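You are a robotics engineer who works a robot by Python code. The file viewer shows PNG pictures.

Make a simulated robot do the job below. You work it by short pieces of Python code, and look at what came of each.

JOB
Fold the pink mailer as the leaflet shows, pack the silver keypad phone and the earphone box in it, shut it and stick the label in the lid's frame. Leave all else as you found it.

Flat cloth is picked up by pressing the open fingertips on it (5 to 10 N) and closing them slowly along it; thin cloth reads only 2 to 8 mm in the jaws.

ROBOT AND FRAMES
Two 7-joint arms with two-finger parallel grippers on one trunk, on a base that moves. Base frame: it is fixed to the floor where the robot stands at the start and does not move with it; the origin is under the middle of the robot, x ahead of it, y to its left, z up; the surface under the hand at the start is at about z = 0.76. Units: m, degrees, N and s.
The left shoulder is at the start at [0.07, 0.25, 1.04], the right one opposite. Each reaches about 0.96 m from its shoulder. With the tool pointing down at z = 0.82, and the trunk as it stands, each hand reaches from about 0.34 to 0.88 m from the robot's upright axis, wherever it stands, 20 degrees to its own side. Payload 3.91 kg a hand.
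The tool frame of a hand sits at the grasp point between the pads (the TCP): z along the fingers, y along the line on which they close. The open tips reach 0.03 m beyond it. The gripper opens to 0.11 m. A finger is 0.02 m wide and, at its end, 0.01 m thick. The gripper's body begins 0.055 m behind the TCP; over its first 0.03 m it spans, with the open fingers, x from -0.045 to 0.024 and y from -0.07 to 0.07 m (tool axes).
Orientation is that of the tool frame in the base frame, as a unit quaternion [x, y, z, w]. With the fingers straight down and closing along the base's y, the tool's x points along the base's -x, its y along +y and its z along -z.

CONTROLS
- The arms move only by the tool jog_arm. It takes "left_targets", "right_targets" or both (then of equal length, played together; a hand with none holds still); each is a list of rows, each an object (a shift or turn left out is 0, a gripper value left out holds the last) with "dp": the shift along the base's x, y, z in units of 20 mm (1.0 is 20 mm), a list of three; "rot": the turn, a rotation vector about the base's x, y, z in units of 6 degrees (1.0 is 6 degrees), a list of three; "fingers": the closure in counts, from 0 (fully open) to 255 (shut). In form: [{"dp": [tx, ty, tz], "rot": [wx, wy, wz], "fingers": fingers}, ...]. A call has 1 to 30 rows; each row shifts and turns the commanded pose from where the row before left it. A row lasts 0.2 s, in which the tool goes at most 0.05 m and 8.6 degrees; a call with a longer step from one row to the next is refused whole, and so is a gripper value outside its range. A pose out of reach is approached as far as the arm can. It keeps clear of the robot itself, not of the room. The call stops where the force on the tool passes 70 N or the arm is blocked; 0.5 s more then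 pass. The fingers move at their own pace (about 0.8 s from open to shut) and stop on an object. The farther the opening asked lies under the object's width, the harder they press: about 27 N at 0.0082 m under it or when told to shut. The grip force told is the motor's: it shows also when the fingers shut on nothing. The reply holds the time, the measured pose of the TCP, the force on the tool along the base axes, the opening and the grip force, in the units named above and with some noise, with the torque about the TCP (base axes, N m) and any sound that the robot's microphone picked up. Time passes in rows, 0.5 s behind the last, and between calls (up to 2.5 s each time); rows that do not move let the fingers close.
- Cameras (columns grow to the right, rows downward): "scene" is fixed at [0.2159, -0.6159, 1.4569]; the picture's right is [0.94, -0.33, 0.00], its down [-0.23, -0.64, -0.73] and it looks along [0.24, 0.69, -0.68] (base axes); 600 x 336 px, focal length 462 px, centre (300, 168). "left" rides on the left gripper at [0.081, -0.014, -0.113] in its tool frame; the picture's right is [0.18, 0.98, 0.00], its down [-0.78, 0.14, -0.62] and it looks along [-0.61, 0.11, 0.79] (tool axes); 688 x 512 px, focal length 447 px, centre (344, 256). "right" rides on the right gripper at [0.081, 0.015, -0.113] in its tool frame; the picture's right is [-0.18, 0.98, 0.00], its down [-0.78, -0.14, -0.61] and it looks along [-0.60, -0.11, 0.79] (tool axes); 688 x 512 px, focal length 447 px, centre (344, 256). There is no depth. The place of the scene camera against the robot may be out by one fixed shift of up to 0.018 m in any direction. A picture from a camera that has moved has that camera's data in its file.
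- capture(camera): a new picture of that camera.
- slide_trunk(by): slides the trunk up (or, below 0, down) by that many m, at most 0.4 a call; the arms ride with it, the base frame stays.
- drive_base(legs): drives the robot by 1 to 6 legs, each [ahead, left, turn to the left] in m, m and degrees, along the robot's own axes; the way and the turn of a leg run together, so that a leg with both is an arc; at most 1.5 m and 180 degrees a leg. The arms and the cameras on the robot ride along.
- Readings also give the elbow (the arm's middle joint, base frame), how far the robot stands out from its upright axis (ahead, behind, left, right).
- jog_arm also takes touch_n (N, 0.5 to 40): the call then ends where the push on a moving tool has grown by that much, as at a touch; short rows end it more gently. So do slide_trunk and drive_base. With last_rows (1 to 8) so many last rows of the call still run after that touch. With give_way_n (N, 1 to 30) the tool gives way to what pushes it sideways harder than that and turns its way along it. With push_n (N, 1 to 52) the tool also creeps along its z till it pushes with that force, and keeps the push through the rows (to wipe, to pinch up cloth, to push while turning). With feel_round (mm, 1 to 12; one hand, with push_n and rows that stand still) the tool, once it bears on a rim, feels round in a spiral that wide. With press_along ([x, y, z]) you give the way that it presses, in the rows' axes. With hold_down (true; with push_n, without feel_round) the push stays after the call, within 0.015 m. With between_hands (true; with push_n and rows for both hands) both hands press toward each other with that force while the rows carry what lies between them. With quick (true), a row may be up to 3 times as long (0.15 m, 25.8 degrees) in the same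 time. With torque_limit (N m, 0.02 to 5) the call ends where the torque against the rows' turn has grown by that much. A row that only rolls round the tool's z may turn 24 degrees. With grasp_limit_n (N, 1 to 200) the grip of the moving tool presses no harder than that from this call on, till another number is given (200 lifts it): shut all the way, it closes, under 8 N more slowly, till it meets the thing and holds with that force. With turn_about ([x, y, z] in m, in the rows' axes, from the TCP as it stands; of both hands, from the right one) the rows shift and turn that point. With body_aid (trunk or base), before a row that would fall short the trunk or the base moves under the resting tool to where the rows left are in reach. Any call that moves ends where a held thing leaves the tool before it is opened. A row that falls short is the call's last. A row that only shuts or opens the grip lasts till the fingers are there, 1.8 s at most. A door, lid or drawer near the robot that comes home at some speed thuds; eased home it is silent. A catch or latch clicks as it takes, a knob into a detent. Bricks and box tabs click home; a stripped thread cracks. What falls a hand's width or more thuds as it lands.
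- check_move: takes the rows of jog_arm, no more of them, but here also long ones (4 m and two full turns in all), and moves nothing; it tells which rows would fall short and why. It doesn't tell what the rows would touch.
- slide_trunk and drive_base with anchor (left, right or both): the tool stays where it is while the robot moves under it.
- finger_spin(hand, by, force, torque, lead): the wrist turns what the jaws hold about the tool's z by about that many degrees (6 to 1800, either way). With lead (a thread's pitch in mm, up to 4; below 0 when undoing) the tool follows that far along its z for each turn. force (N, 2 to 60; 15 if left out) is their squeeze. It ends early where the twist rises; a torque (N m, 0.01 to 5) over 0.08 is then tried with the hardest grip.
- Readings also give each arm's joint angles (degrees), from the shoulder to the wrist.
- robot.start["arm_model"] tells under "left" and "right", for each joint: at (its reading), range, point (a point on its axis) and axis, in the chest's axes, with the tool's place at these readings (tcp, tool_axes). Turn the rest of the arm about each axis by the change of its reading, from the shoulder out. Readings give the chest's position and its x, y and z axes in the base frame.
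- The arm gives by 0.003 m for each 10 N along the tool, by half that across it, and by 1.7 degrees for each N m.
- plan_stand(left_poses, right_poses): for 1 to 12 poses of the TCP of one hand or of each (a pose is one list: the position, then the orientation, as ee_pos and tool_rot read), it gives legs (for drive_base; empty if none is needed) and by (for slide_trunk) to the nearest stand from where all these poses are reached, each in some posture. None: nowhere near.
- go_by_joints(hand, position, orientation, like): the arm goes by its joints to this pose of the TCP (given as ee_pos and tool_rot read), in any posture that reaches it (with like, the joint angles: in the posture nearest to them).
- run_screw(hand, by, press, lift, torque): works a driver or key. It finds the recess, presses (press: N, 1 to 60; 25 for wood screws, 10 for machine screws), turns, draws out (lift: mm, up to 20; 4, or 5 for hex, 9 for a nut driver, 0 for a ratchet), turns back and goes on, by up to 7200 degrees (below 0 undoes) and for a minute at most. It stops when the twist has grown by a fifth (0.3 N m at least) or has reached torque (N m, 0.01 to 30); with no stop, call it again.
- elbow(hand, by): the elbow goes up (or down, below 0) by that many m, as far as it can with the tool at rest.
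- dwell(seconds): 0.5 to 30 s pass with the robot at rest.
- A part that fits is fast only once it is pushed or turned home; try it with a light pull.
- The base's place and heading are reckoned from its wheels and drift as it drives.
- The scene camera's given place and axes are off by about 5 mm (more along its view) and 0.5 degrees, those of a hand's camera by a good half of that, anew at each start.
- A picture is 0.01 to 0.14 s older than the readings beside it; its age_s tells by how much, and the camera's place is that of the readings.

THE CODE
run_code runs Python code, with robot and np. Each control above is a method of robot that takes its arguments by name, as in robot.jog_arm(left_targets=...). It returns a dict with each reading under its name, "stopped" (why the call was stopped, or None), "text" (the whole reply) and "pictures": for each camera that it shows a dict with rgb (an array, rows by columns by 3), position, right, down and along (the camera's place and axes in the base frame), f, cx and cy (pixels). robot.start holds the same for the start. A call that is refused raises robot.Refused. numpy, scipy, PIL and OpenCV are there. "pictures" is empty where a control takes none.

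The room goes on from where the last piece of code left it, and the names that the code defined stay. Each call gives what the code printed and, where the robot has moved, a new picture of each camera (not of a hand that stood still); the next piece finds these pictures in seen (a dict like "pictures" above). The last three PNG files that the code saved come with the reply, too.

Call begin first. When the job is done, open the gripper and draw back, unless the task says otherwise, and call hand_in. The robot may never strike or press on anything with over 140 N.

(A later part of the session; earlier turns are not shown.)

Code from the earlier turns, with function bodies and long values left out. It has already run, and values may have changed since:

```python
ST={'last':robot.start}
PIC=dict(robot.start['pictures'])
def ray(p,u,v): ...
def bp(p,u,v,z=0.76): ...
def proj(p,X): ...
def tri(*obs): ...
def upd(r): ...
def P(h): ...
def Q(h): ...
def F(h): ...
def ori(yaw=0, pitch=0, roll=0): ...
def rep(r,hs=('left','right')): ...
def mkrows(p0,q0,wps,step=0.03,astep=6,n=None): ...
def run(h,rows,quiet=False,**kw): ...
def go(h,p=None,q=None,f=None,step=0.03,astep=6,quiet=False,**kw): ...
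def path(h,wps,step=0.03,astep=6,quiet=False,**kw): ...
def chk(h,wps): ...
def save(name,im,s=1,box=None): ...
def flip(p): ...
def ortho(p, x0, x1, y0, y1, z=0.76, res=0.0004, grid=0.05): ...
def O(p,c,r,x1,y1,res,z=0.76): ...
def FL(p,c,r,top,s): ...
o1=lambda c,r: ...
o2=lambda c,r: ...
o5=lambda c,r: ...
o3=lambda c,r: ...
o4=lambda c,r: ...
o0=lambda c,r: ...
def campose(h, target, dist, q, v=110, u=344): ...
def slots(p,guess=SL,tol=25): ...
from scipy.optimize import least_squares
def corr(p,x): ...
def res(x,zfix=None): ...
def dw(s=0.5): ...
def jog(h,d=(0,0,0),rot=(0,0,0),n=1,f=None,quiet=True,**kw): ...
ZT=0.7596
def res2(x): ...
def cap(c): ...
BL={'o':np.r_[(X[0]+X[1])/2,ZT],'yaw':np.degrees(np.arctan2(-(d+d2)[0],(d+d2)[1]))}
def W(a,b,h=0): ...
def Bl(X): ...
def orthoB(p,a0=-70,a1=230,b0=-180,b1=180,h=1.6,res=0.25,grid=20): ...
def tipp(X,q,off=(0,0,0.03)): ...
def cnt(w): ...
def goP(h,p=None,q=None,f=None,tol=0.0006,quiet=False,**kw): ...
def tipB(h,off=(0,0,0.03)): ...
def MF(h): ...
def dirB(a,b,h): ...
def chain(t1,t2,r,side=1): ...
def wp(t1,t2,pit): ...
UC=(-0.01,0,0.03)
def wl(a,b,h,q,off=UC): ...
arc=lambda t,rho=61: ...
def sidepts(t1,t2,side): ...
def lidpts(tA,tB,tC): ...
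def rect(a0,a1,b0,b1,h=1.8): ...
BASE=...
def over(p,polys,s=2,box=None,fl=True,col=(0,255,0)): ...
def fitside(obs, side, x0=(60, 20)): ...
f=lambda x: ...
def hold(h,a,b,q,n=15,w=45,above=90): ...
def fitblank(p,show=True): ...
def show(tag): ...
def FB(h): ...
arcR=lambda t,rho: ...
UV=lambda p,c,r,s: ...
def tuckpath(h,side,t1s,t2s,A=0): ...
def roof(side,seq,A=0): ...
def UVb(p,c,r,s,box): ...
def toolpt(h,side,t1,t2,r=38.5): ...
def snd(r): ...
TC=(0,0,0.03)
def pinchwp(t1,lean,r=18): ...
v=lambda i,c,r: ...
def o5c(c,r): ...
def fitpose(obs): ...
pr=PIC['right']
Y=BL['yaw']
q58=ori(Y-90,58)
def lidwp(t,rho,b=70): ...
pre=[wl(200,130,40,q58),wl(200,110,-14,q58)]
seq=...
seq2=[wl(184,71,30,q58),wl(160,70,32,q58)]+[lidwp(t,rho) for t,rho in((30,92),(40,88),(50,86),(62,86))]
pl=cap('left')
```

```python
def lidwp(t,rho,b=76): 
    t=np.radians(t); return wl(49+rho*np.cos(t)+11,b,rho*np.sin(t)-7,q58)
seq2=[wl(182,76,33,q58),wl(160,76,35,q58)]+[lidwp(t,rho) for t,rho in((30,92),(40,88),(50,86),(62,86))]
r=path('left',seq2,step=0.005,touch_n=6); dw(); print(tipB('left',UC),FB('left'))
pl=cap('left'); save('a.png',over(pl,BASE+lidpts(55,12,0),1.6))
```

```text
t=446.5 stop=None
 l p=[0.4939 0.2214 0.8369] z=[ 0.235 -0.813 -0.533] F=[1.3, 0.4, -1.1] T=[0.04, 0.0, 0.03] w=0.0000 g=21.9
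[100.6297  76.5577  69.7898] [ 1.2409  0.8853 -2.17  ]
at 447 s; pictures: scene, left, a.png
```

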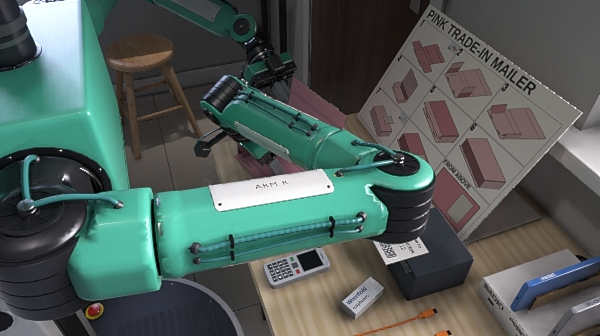

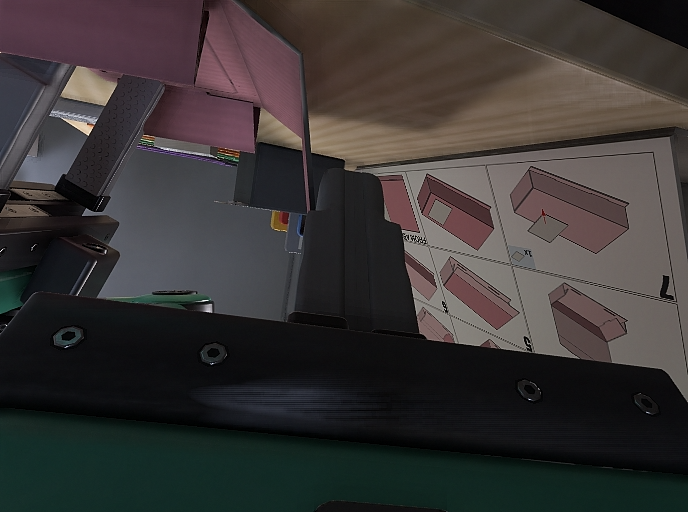

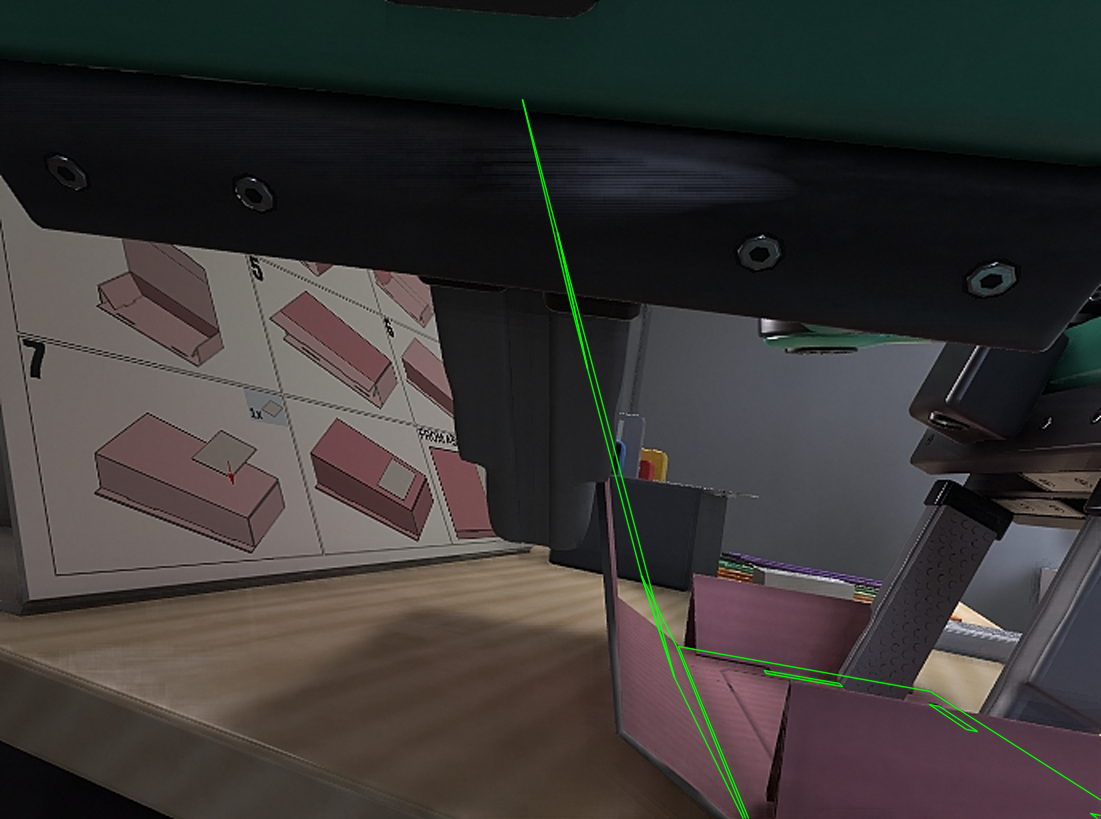

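```python
seq3=[wl(99,78,77,q58),wl(90,78,83,q58),wl(78,78,87,q58),wl(66,78,89,q58),wl(56,78,89,q58)]
r=path('left',seq3,step=0.005,touch_n=6); dw(); print(tipB('left',UC),FB('left'))
pl=cap('left'); save('a.png',over(pl,BASE+lidpts(75,25,0),1.6))
```

```text
t=450.1 stop=None
 l p=[0.4534 0.2097 0.8544] z=[ 0.242 -0.816 -0.525] F=[2.3, -0.1, -0.6] T=[0.04, -0.06, 0.01] w=0.0000 g=21.1
[58.2892 76.7783 87.5587] [ 2.2169 -0.6847 -0.59  ]
at 451 s; pictures: scene, left, a.png
```

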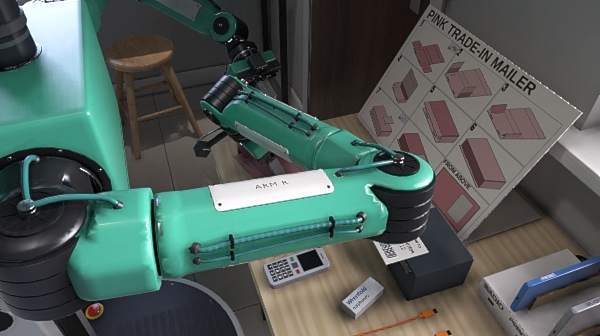

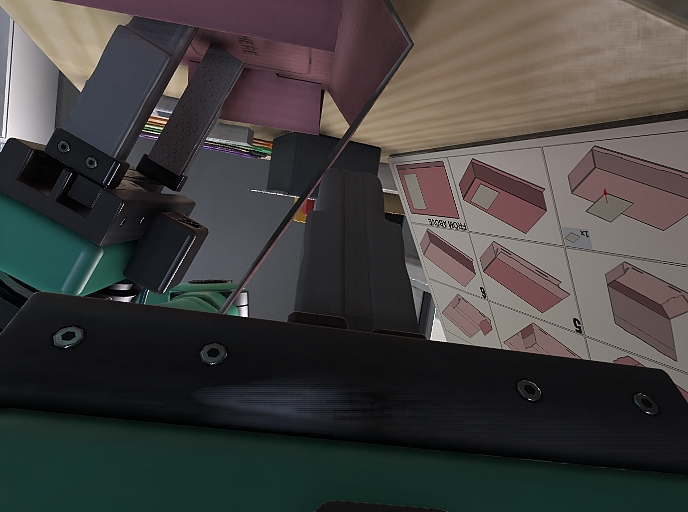

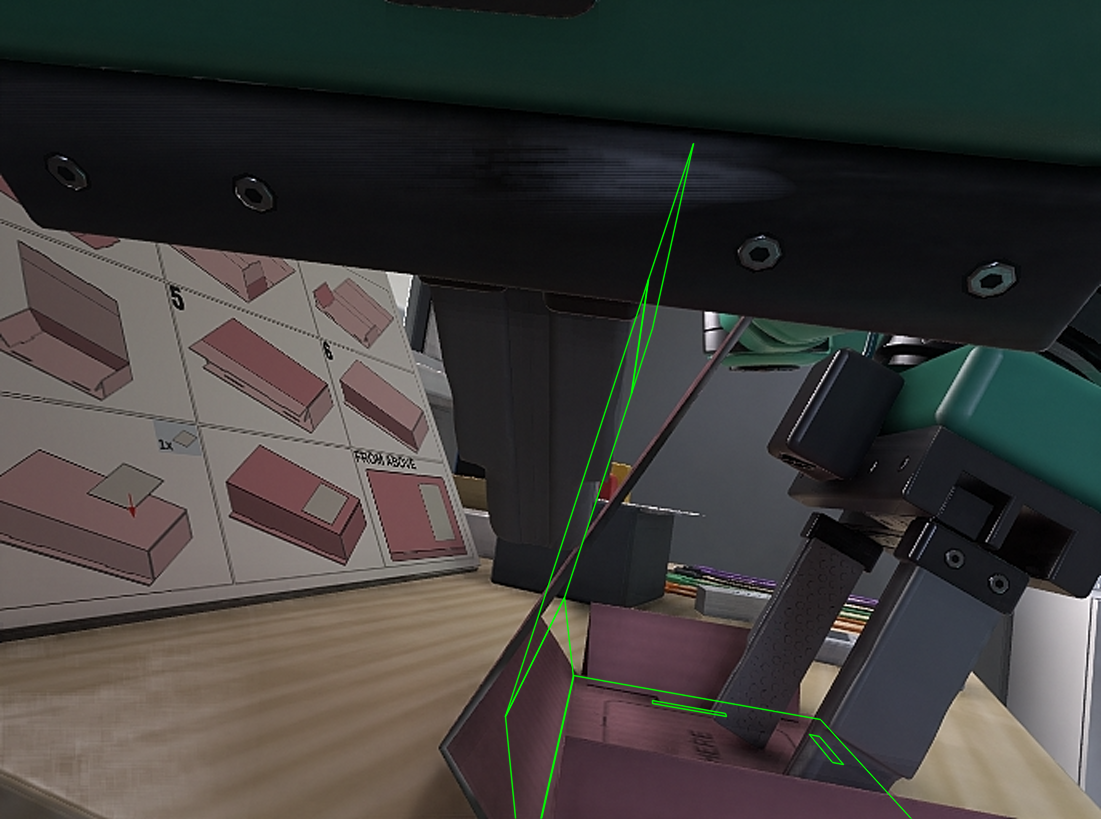

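```python
r=path('left',[wl(80,78,85,q58),wl(110,80,75,q58),wl(140,84,55,q58),wl(140,115,55,q58),wl(70,150,70,q58)],step=0.006,touch_n=6,quiet=True); dw(1); print(tipB('left',UC),FB('left'))
pl=cap('left'); save('a.png',over(pl,BASE+lidpts(20,40,0),1.6))
```

```text
[ 67.1978 150.9743  71.8052] [ 0.162  -0.0165 -0.02  ]
at 461 s; pictures: scene, left, a.png
```

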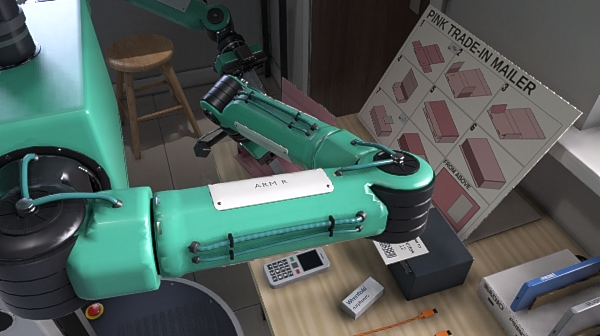

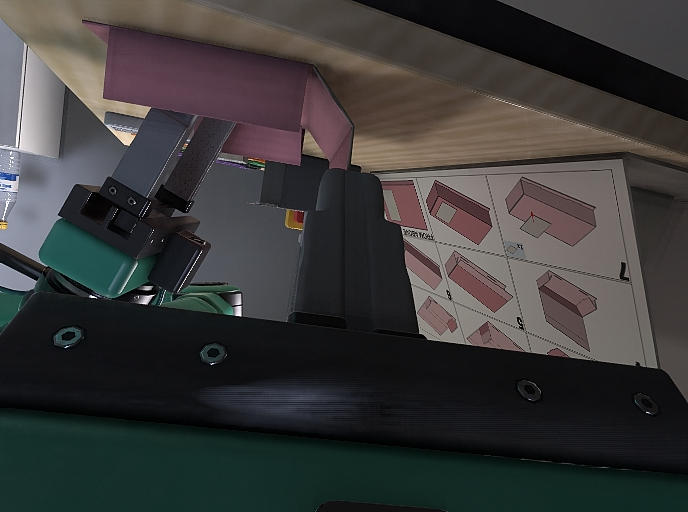

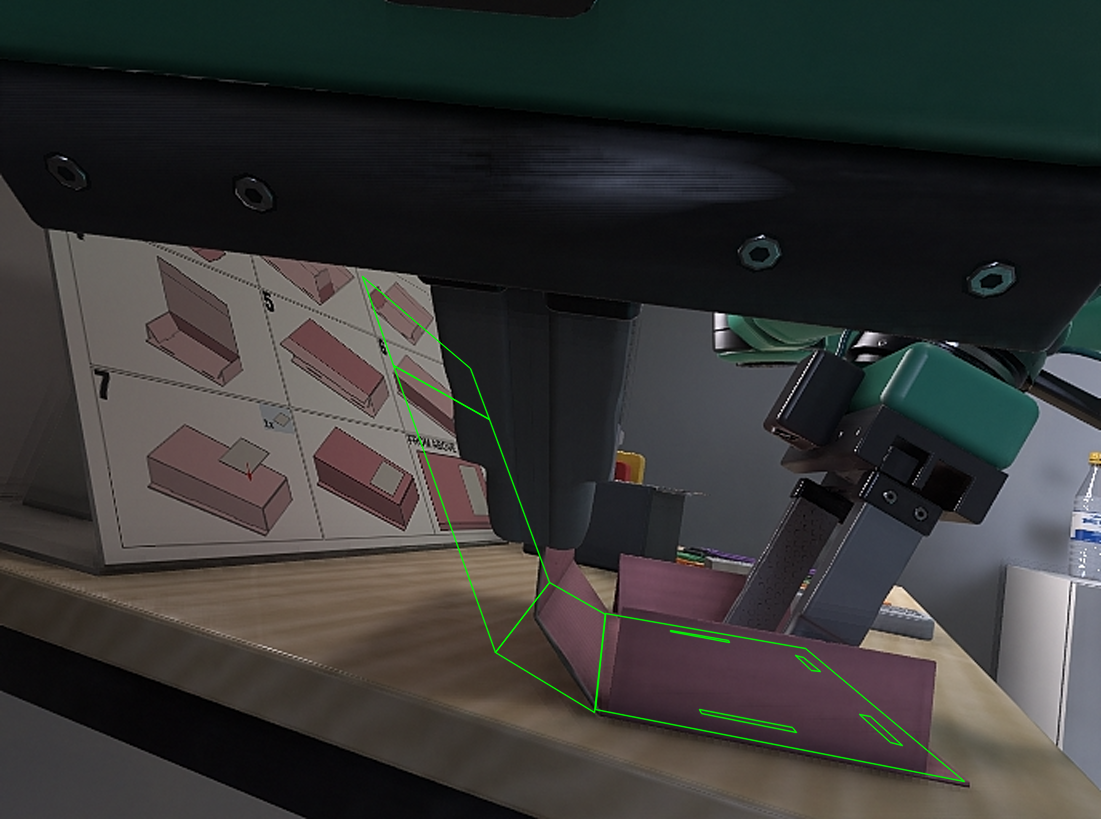

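```python
go('left',*wl(60,230,110,ori(Y-90,50)),f=0,quiet=True)
jog('right',dirB(-0.01,0,0.08),n=5)
qp=ori(1.8,0)
path('right',[([0.39,-0.05,0.93],ori(10,5)),([0.378,-0.169,0.86],qp,cnt(75))],quiet=True); dw()
pl=cap('left'); save('a.png',over(pl,BASE+lidpts(50,40,0),1.6))
pr=cap('right'); save('b.png',ortho(pr,0.30,0.46,-0.25,-0.09,z=0.772,res=0.0002,grid=0.02))
```

```text
at 467 s; pictures: scene, right, left, a.png, b.png
```

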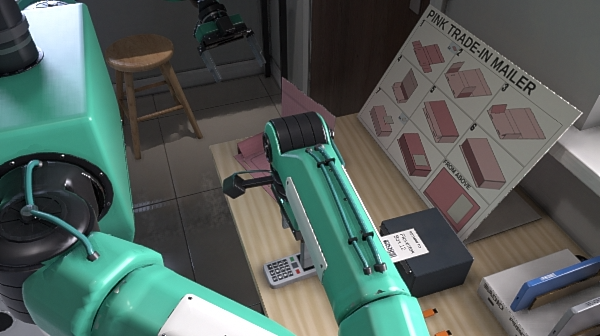

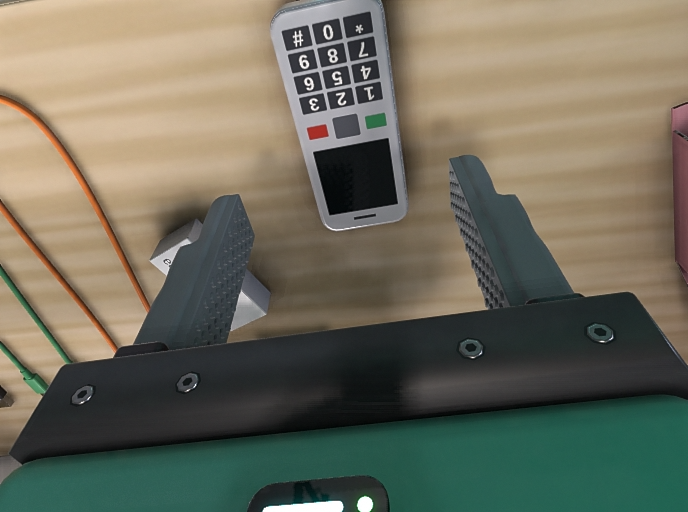

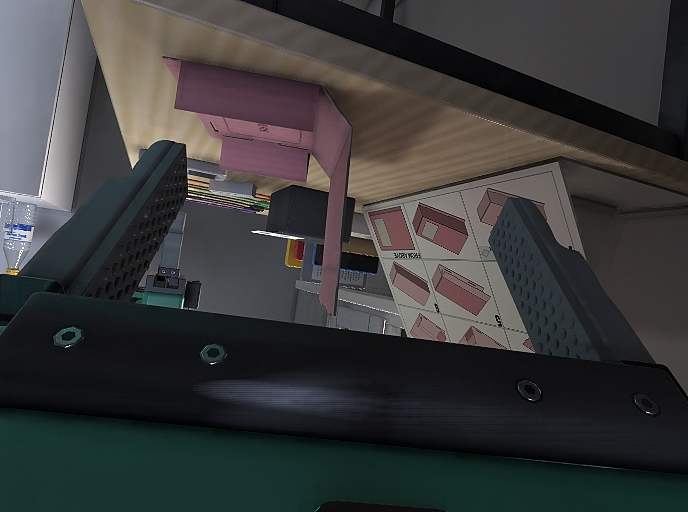

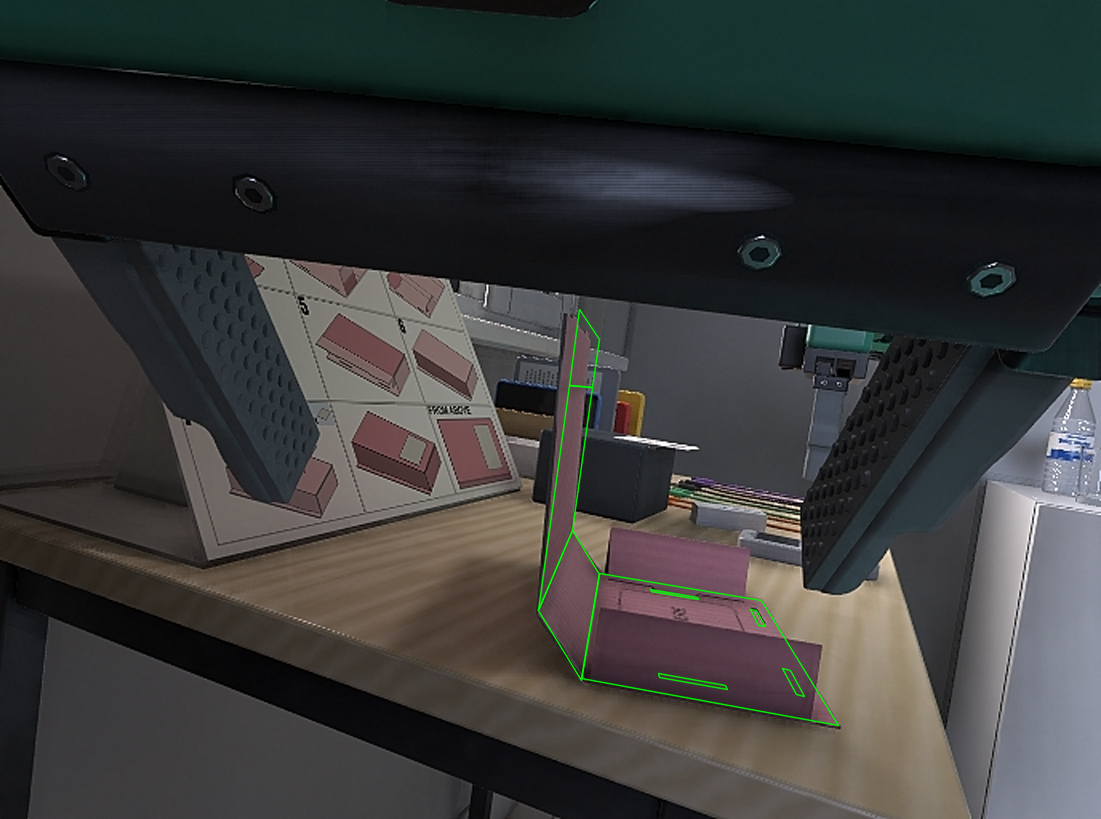

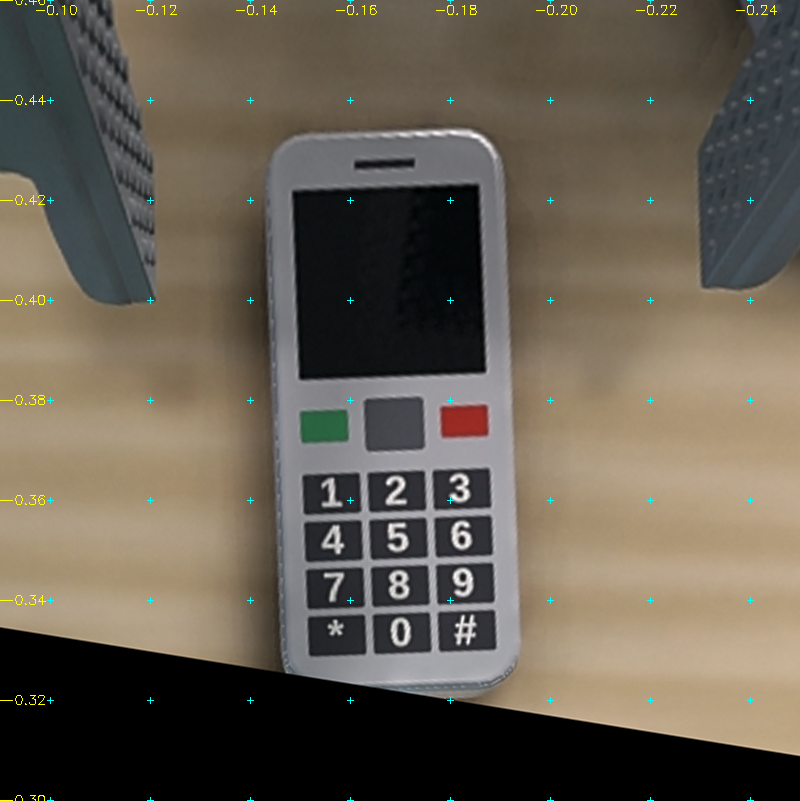

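```python
qp=ori(1.9,0)
goP('right',[0.3785,-0.1687,0.81],qp,step=0.015)
goP('right',[0.3785,-0.1687,0.7926],qp,step=0.004,touch_n=4)
r=jog('right',f=255,n=1,grasp_limit_n=15); r=dw(1); rep(r,('right',)); pg=P('right').copy(); qg=Q('right')
r=jog('right',(0,0,0.06),n=6); r=dw(1); rep(r,('right',)); print(MF('right'))
```

```text
t=470.0 stop=None
 r p=[ 0.3783 -0.1678  0.8081] z=[ 0.006  0.004 -1.   ] F=[-0.3, 0.1, 0.5] T=[0.0, -0.01, 0.01] w=0.0749 g=0.0
   err mm [-0.2  0.9 -1.9] tipB [-120.1 -233.3   18.5]
t=473.5 stop=None
 r p=[ 0.3783 -0.1696  0.7929] z=[ 0.002  0.002 -1.   ] F=[-1.1, -0.2, 0.0] T=[0.04, 0.0, 0.04] w=0.0749 g=0.1
   err mm [-0.2 -0.9  0.3] tipB [-120.8 -235.     3.3]
t=476.0 stop=None
 r p=[ 0.3781 -0.1695  0.7931] z=[-0.004 -0.002 -1.   ] F=[1.3, 0.7, 1.4] T=[-0.06, -0.04, -0.01] w=0.0471 g=13.5
t=477.9 stop=stopped in row 6 (right hand): the held thing left the tool; the commanded pose is now the measured one
 r p=[ 0.3775 -0.1677  0.8515] z=[-0.004 -0.    -1.   ] F=[0.2, 1.1, -0.6] T=[0.0, 0.01, 0.01] w=0.0133 g=0.0
t=479.3 stop=None
 r p=[ 0.3772 -0.1677  0.8517] z=[-0.006 -0.    -1.   ] F=[0.0, -0.4, 0.3] T=[0.0, 0.0, 0.01] w=0.0008 g=0.1
[-0.15  0.06  0.24]
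at 479 s; pictures: scene, right
```

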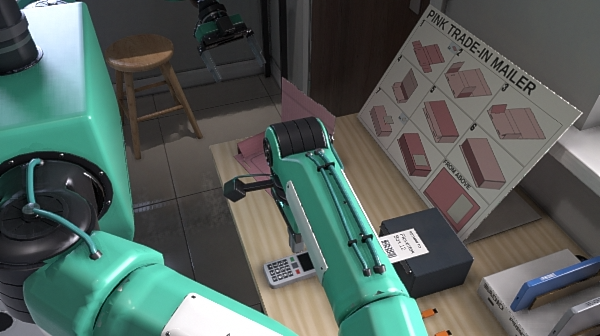

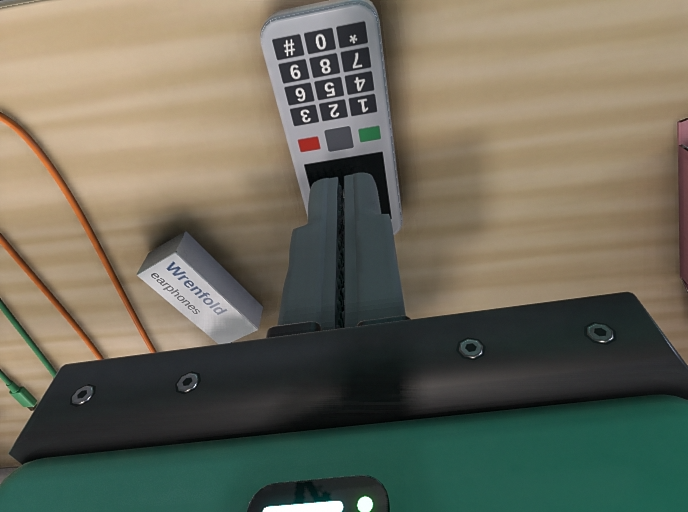

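```python
print(snd(r))
jog('right',f=cnt(90),n=3,grasp_limit_n=200); go('right',[0.378,-0.169,0.87],qp,quiet=True); dw()
pr=cap('right'); save('b.png',ortho(pr,0.30,0.46,-0.25,-0.09,z=0.772,res=0.0002,grid=0.02))
q=ori(80,42); go('right',[0.39,-0.14,0.86],q,quiet=True); go('right',[0.39,-0.16,0.82],q,quiet=True,step=0.01,touch_n=5); dw()
pr2=cap('right'); save('a.png',flip(pr2)[180:],2.2)
```

```text
[]
at 489 s; pictures: scene, right, b.png, a.png
```

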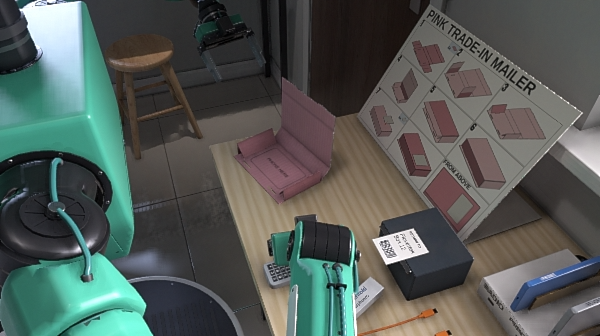

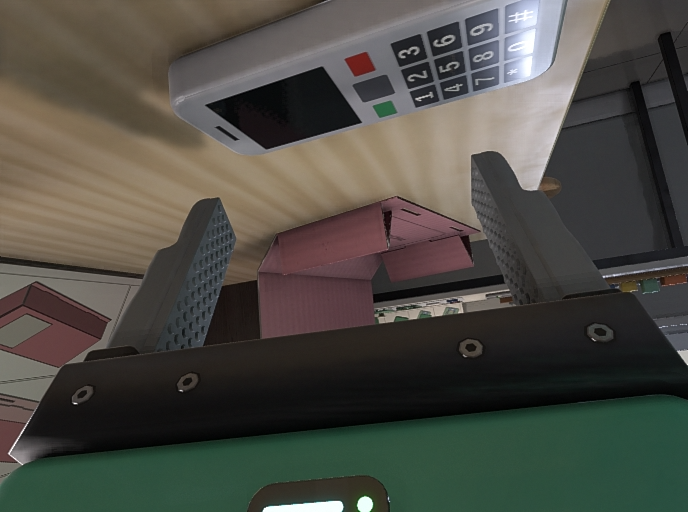

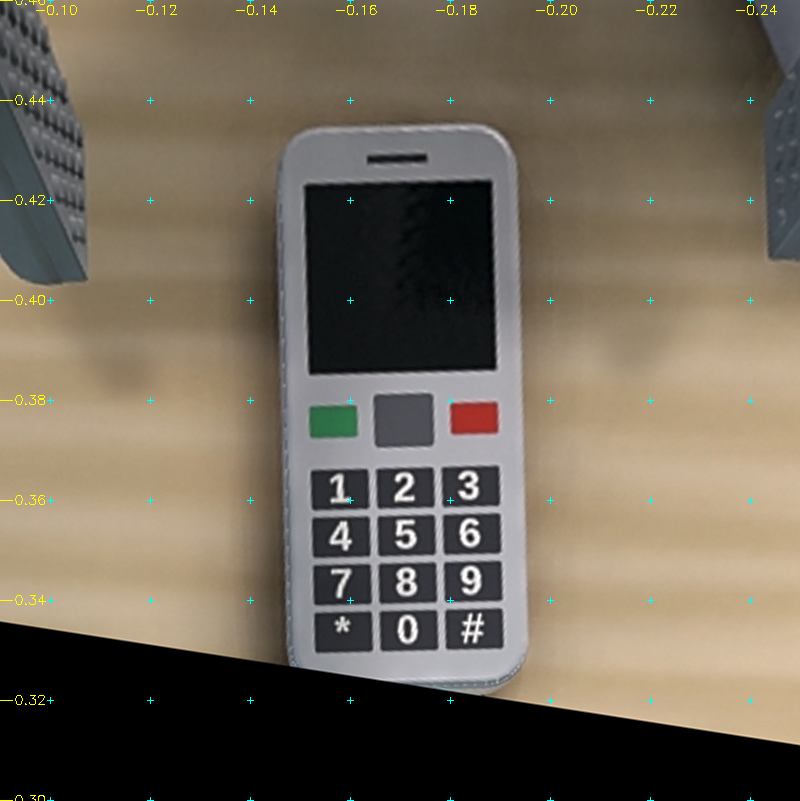

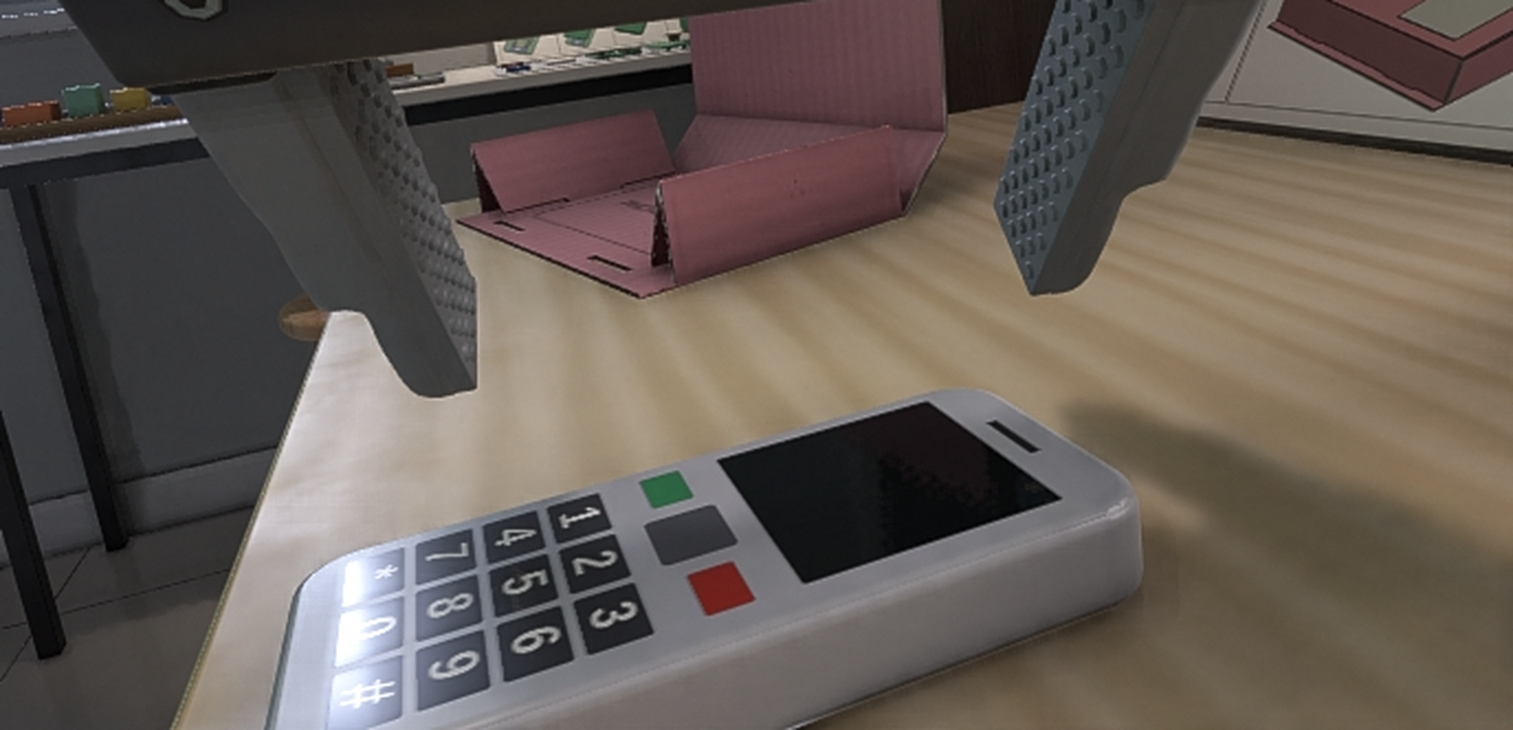

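```python
qp=ori(1.2,0)
path('right',[([0.39,-0.15,0.87],None),([0.379,-0.1705,0.86],qp,cnt(70))],quiet=True)
goP('right',[0.379,-0.1705,0.805],qp,step=0.012,quiet=True)
r=jog('right',(0,0,-0.018),n=9,touch_n=3); print(P('right'))
jog('right',(0,0,0.001)); dw(); print(P('right'),MF('right'))
r=jog('right',f=255,n=1,grasp_limit_n=200); r=dw(1); rep(r,('right',))
for i in range(3):
    r=jog('right',(0,0,0.003),n=2); r=dw(0.6); print(P('right'),MF('right'),ST['right_width'],ST['right_gripper_force'],r['stopped'])
```

```text
t=498.7 stop=stopped in row 9 (right hand): the force on the tool changed by as much as was asked; the commanded pose now lies on the row's line, as far along as the tool got
 r p=[ 0.3764 -0.171   0.7895] z=[-0.002 -0.002 -1.   ] F=[0.4, -0.2, 0.6] T=[0.03, 0.01, -0.01] w=0.0700 g=0.1
[ 0.3764 -0.171   0.7895]
[ 0.3777 -0.1723  0.7908] [ 0.16  0.08 -0.09]
t=501.8 stop=None
 r p=[ 0.378  -0.172   0.7913] z=[-0.002 -0.004 -1.   ] F=[-0.3, 0.3, 1.3] T=[-0.02, 0.04, 0.0] w=0.0472 g=27.0
[ 0.3765 -0.171   0.7938] [-0.06  0.12 -0.84] 0.0472 27.2 None
[ 0.3777 -0.1697  0.7966] [-0.02  0.16 -0.77] 0.0472 27.1 None
[ 0.3768 -0.1727  0.8002] [ 0.04 -0.04 -0.6 ] 0.0472 27.1 None
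at 506 s; pictures: scene, right
```

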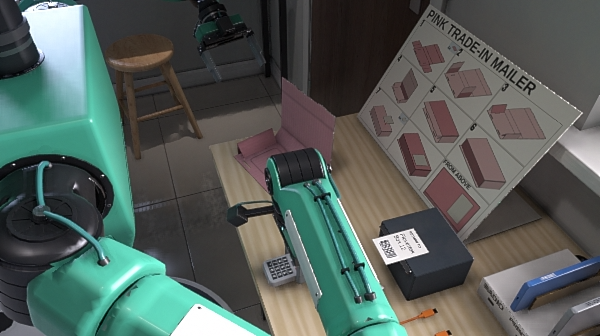

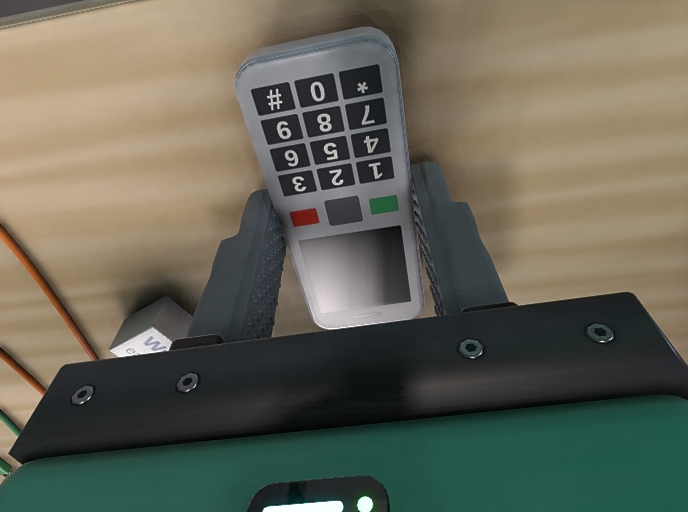

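```python
G0=cap('right')
r=jog('right',(0,0,0.018),n=6); dw(); print(P('right'),MF('right'),ST['right_width'],r['stopped'])
qt=ori(Y+90,0)
r=path('right',[([0.39,-0.14,0.822],ori(55,0)),([0.41,-0.10,0.835],qt)],step=0.006,astep=4); dw(); print(MF('right'),ST['right_width'])
if not r['stopped']:
    r=path('right',[([0.41,-0.10,0.842],qt),wl(-11,0,52,qt,TC)],step=0.008); dw(); print(MF('right'),ST['right_width'])
pr=cap('right'); save('a.png',over(pr,BASE+[rect(-35,35,-58,58)],1.6))
pl=cap('left'); save('b.png',over(pl,BASE+lidpts(50,38,0),2.5,(100,0,450,330)))
```

```text
[ 0.378  -0.1695  0.8175] [ 0.39 -0.35 -0.73] 0.0472 None
t=514.0 stop=None
 r p=[ 0.4088 -0.1041  0.8345] z=[-0.008 -0.001 -1.   ] F=[-0.3, -0.7, -1.2] T=[0.0, -0.05, 0.01] w=0.0472 g=26.4
[-0.23 -0.33 -0.91] 0.0472
t=520.2 stop=None
 r p=[0.4178 0.0874 0.8417] z=[ 0.001  0.002 -1.   ] F=[1.1, -0.2, -0.7] T=[-0.01, 0.01, 0.05] w=0.0472 g=27.1
[ 0.14  0.06 -0.8 ] 0.0472
at 521 s; pictures: scene, right, a.png, b.png
```

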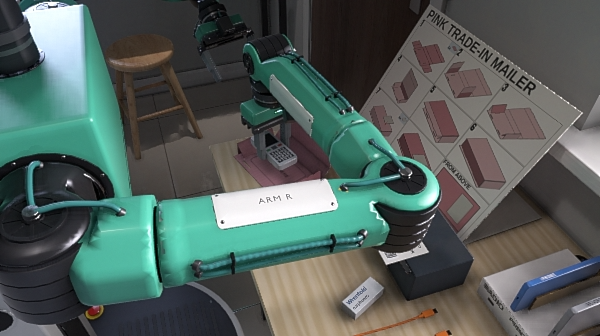

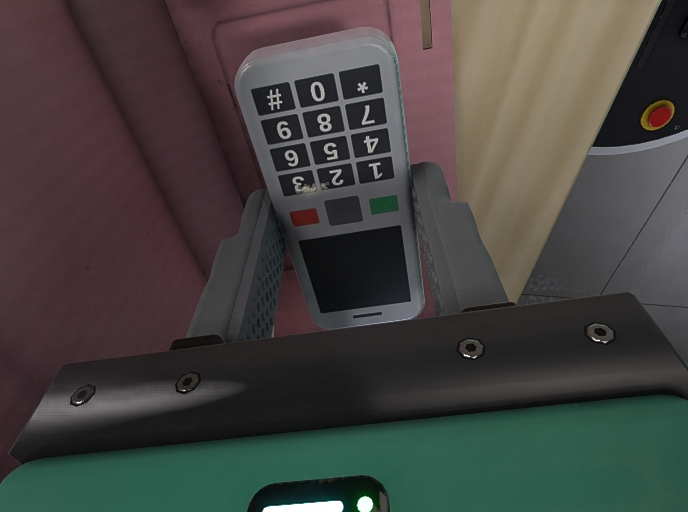

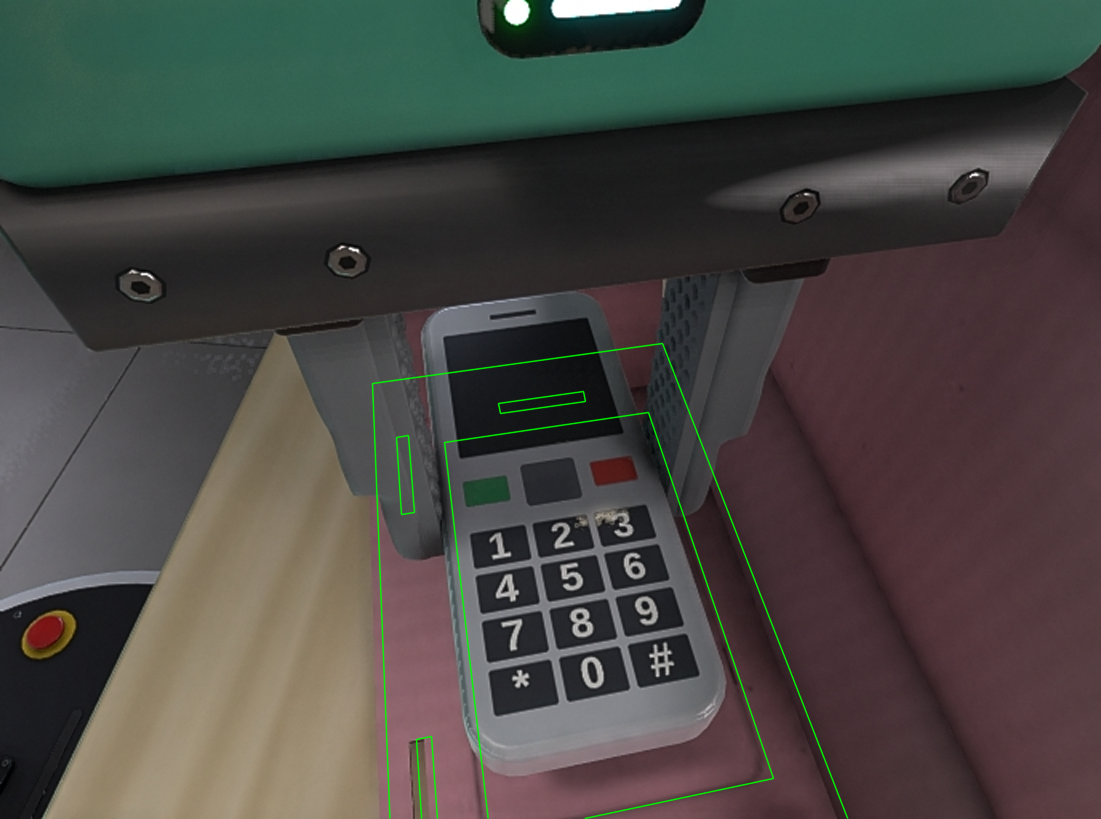

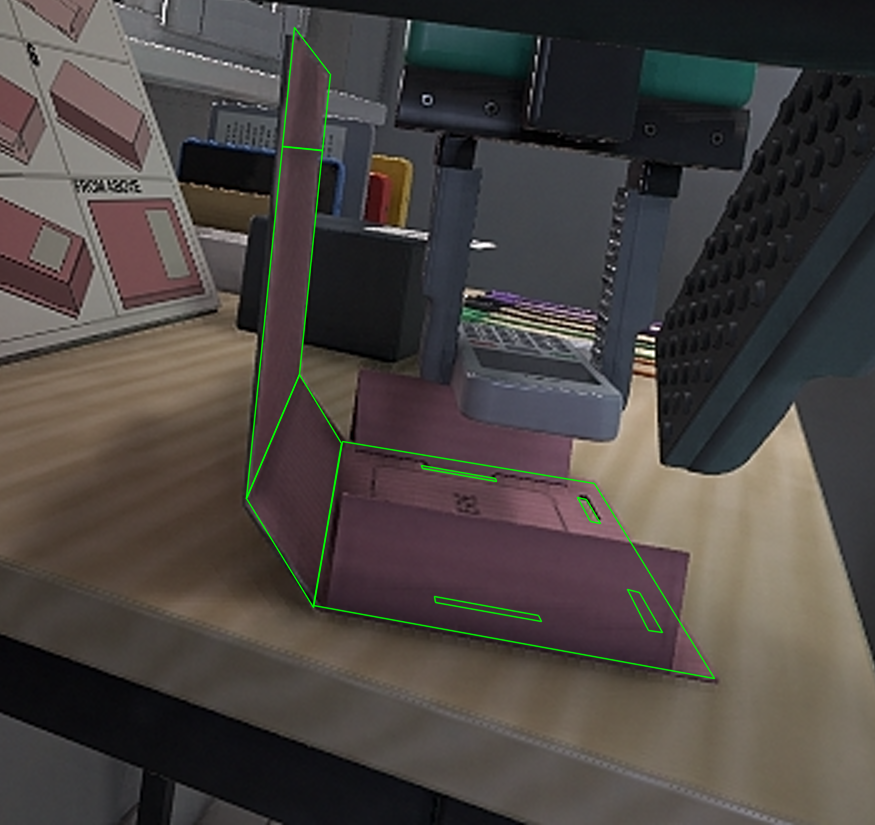

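```python
goP('right',*wl(-12,0,12,qt,TC),step=0.006,touch_n=4)
r=jog('right',(0,0,-0.012),n=8,touch_n=2.5); dw(); print(tipB('right'),MF('right'))
r=jog('right',f=cnt(57),n=4); print(ST['right_width'],snd(r))
r=jog('right',(0,0,0.03),n=5); r=jog('right',dirB(-0.015,0,0.04),n=4)
pl=cap('left'); save('b.png',over(pl,BASE+lidpts(50,38,0),2.5,(100,0,450,330)))
pr=cap('right'); save('a.png',orthoB(pr,a0=-80,a1=80,b0=-110,b1=110,h=15.5,res=0.2))
qe=ori(23.5,0)
go('right',[0.44,-0.15,0.90],ori(60,0),quiet=True)
go('right',campose('right',[0.46,-0.264,0.777],0.26,qe,v=120),qe,f=0,quiet=True); dw()
E1=cap('right'); save('c.png',ortho(E1,0.39,0.55,-0.34,-0.18,z=0.777,res=0.0002,grid=0.02))
```

```text
t=524.7 stop=None
 r p=[0.4161 0.0879 0.8013] z=[-0.001 -0.002 -1.   ] F=[0.2, 0.7, -0.8] T=[0.01, 0.01, -0.01] w=0.0472 g=26.7
   err mm [-0.1  1.3 -0.3] tipB [-11.8   1.2  11.7]
t=526.8 stop=stopped in row 8 (right hand): the force on the tool changed by as much as was asked; the commanded pose now lies on the row's line, as far along as the tool got
 r p=[0.4165 0.0867 0.7929] z=[ 0.    -0.003 -1.   ] F=[0.8, -0.3, -0.1] T=[-0.04, -0.04, 0.03] w=0.0472 g=27.8
[-11.8557  -0.167    3.3001] [ 0.32  0.16 -0.03]
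0.0572 []
at 535 s; pictures: scene, right, b.png, a.png, c.png
```

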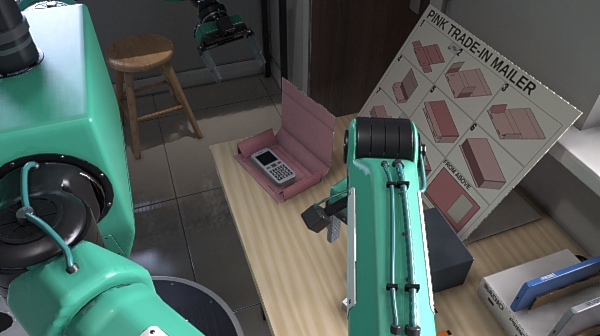

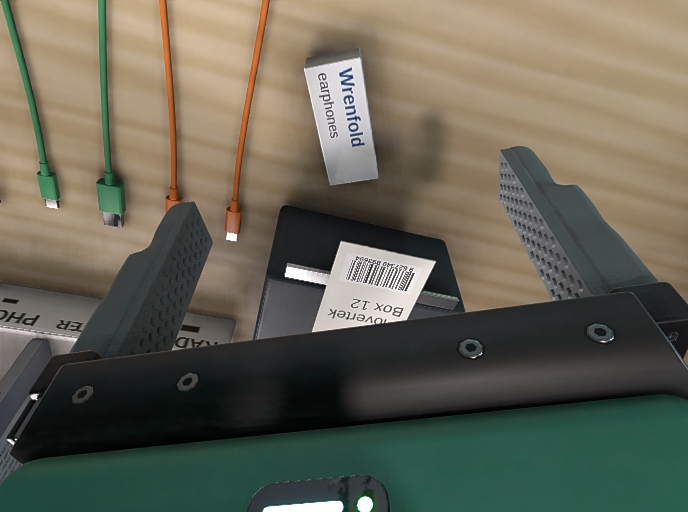

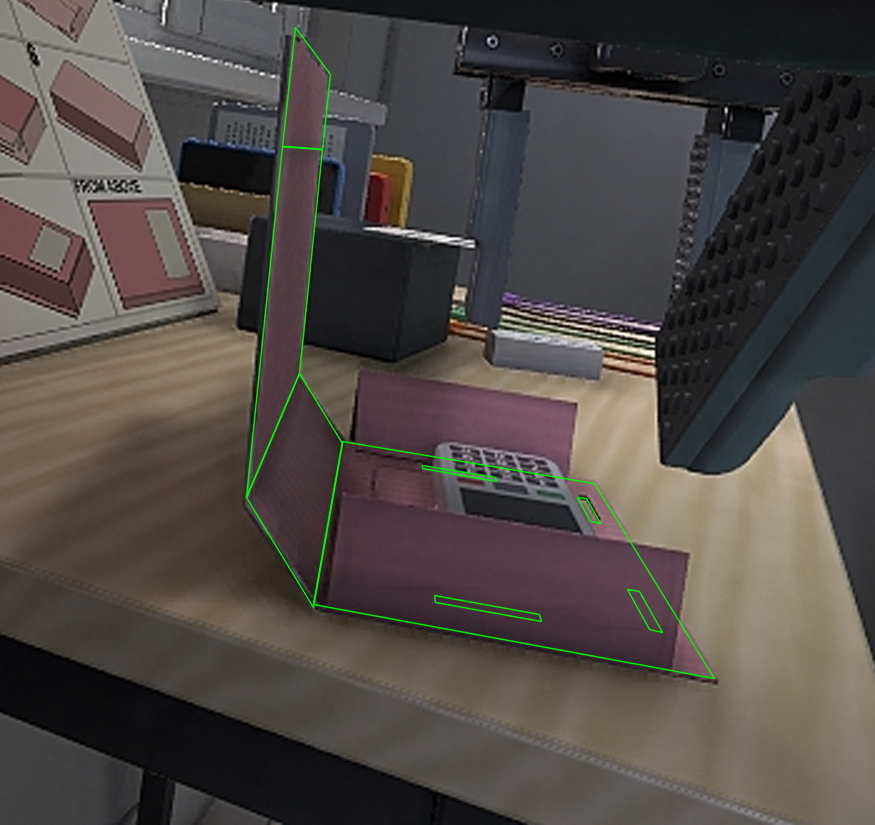

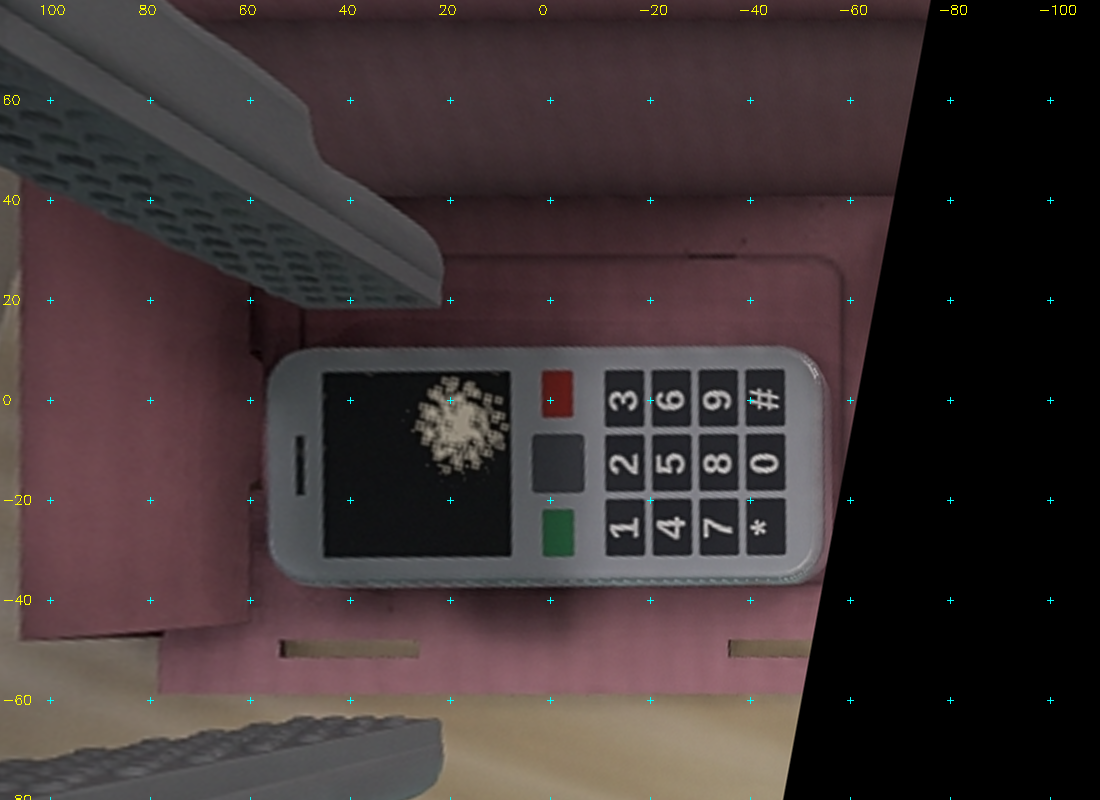

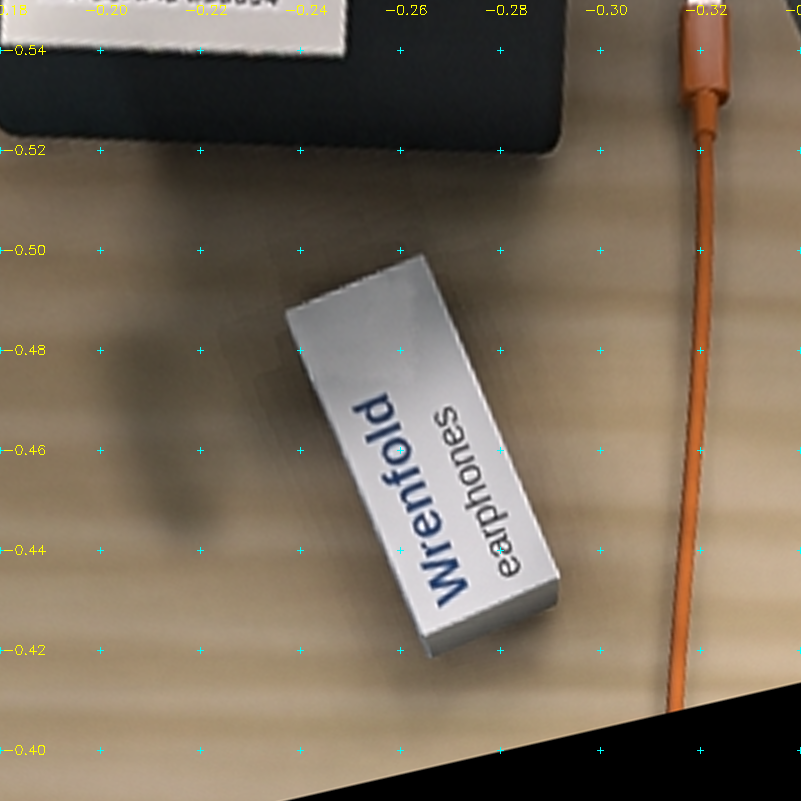

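```python
qe=ori(22.9,0); ec=np.array([0.461,-0.2644]); ud=np.array([np.cos(np.radians(22.9)),np.sin(np.radians(22.9))])
g=ec-0.004*ud
go('right',[*g,0.87],qe,f=cnt(48),quiet=True)
goP('right',[*g,0.815],qe,step=0.012,quiet=True)
goP('right',[*g,0.7925],qe,step=0.004,touch_n=3)
r=jog('right',f=cnt(24.5),n=4); r=dw(0.8); print(ST['right_width'],ST['right_gripper_force']); zg=P('right')[2]
r=jog('right',(0,0,0.008),n=4); r=dw(0.6); print(P('right'),MF('right'),ST['right_width'],ST['right_gripper_force'],r['stopped'])
```

```text
t=543.6 stop=None
 r p=[ 0.4572 -0.2659  0.7929] z=[-0.002  0.002 -1.   ] F=[0.1, 0.2, 0.6] T=[0.01, 0.02, 0.0] w=0.0473 g=0.1
   err mm [-0.1  0.1  0.4] tipB [ -72.4 -349.7    3.3]
0.029 13.2
[ 0.4582 -0.2674  0.7984] [ 0.23 -0.16 -0.51] 0.029 13.8 None
at 547 s; pictures: scene, right
```

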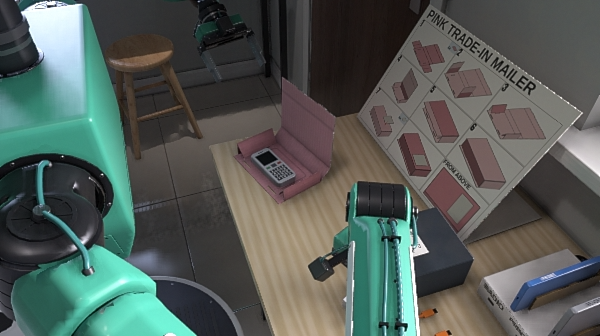

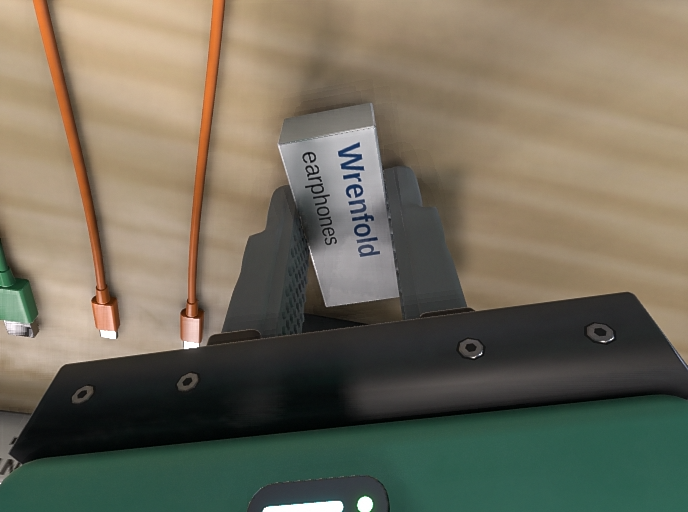

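```python
r=path('right',[([0.43,-0.25,0.803],ori(30,0)),([0.41,-0.17,0.803],qt)],step=0.007,astep=5); dw(); print(ST['right_width'])
r=jog('right',(0,0,-0.013),n=8,touch_n=2.5); dw(); print(P('right'),MF('right'))
eb=P('right')+Q('right').apply([-0.004,0,0]); 
r=jog('right',f=cnt(55),n=4); r=jog('right',(0,0,0.05),n=5)
qb=ori(Y,15)
go('right',tipp([eb[0],eb[1],ZT+0.06],qb),qb,f=cnt(92),quiet=True); dw()
E2=cap('right'); save('c.png',ortho(E2,0.34,0.48,-0.25,-0.09,z=0.777,res=0.0002,grid=0.02)); print(eb)
```

```text
t=551.8 stop=None
 r p=[ 0.4085 -0.1655  0.8053] z=[-0.004  0.001 -1.   ] F=[-0.5, -0.1, 0.1] T=[0.0, -0.01, 0.04] w=0.0290 g=13.3
0.029
[ 0.409  -0.1668  0.7918] [ 0.11  0.37 -0.12]
[ 0.4079 -0.163   0.7918]
at 561 s; pictures: scene, right, c.png
```

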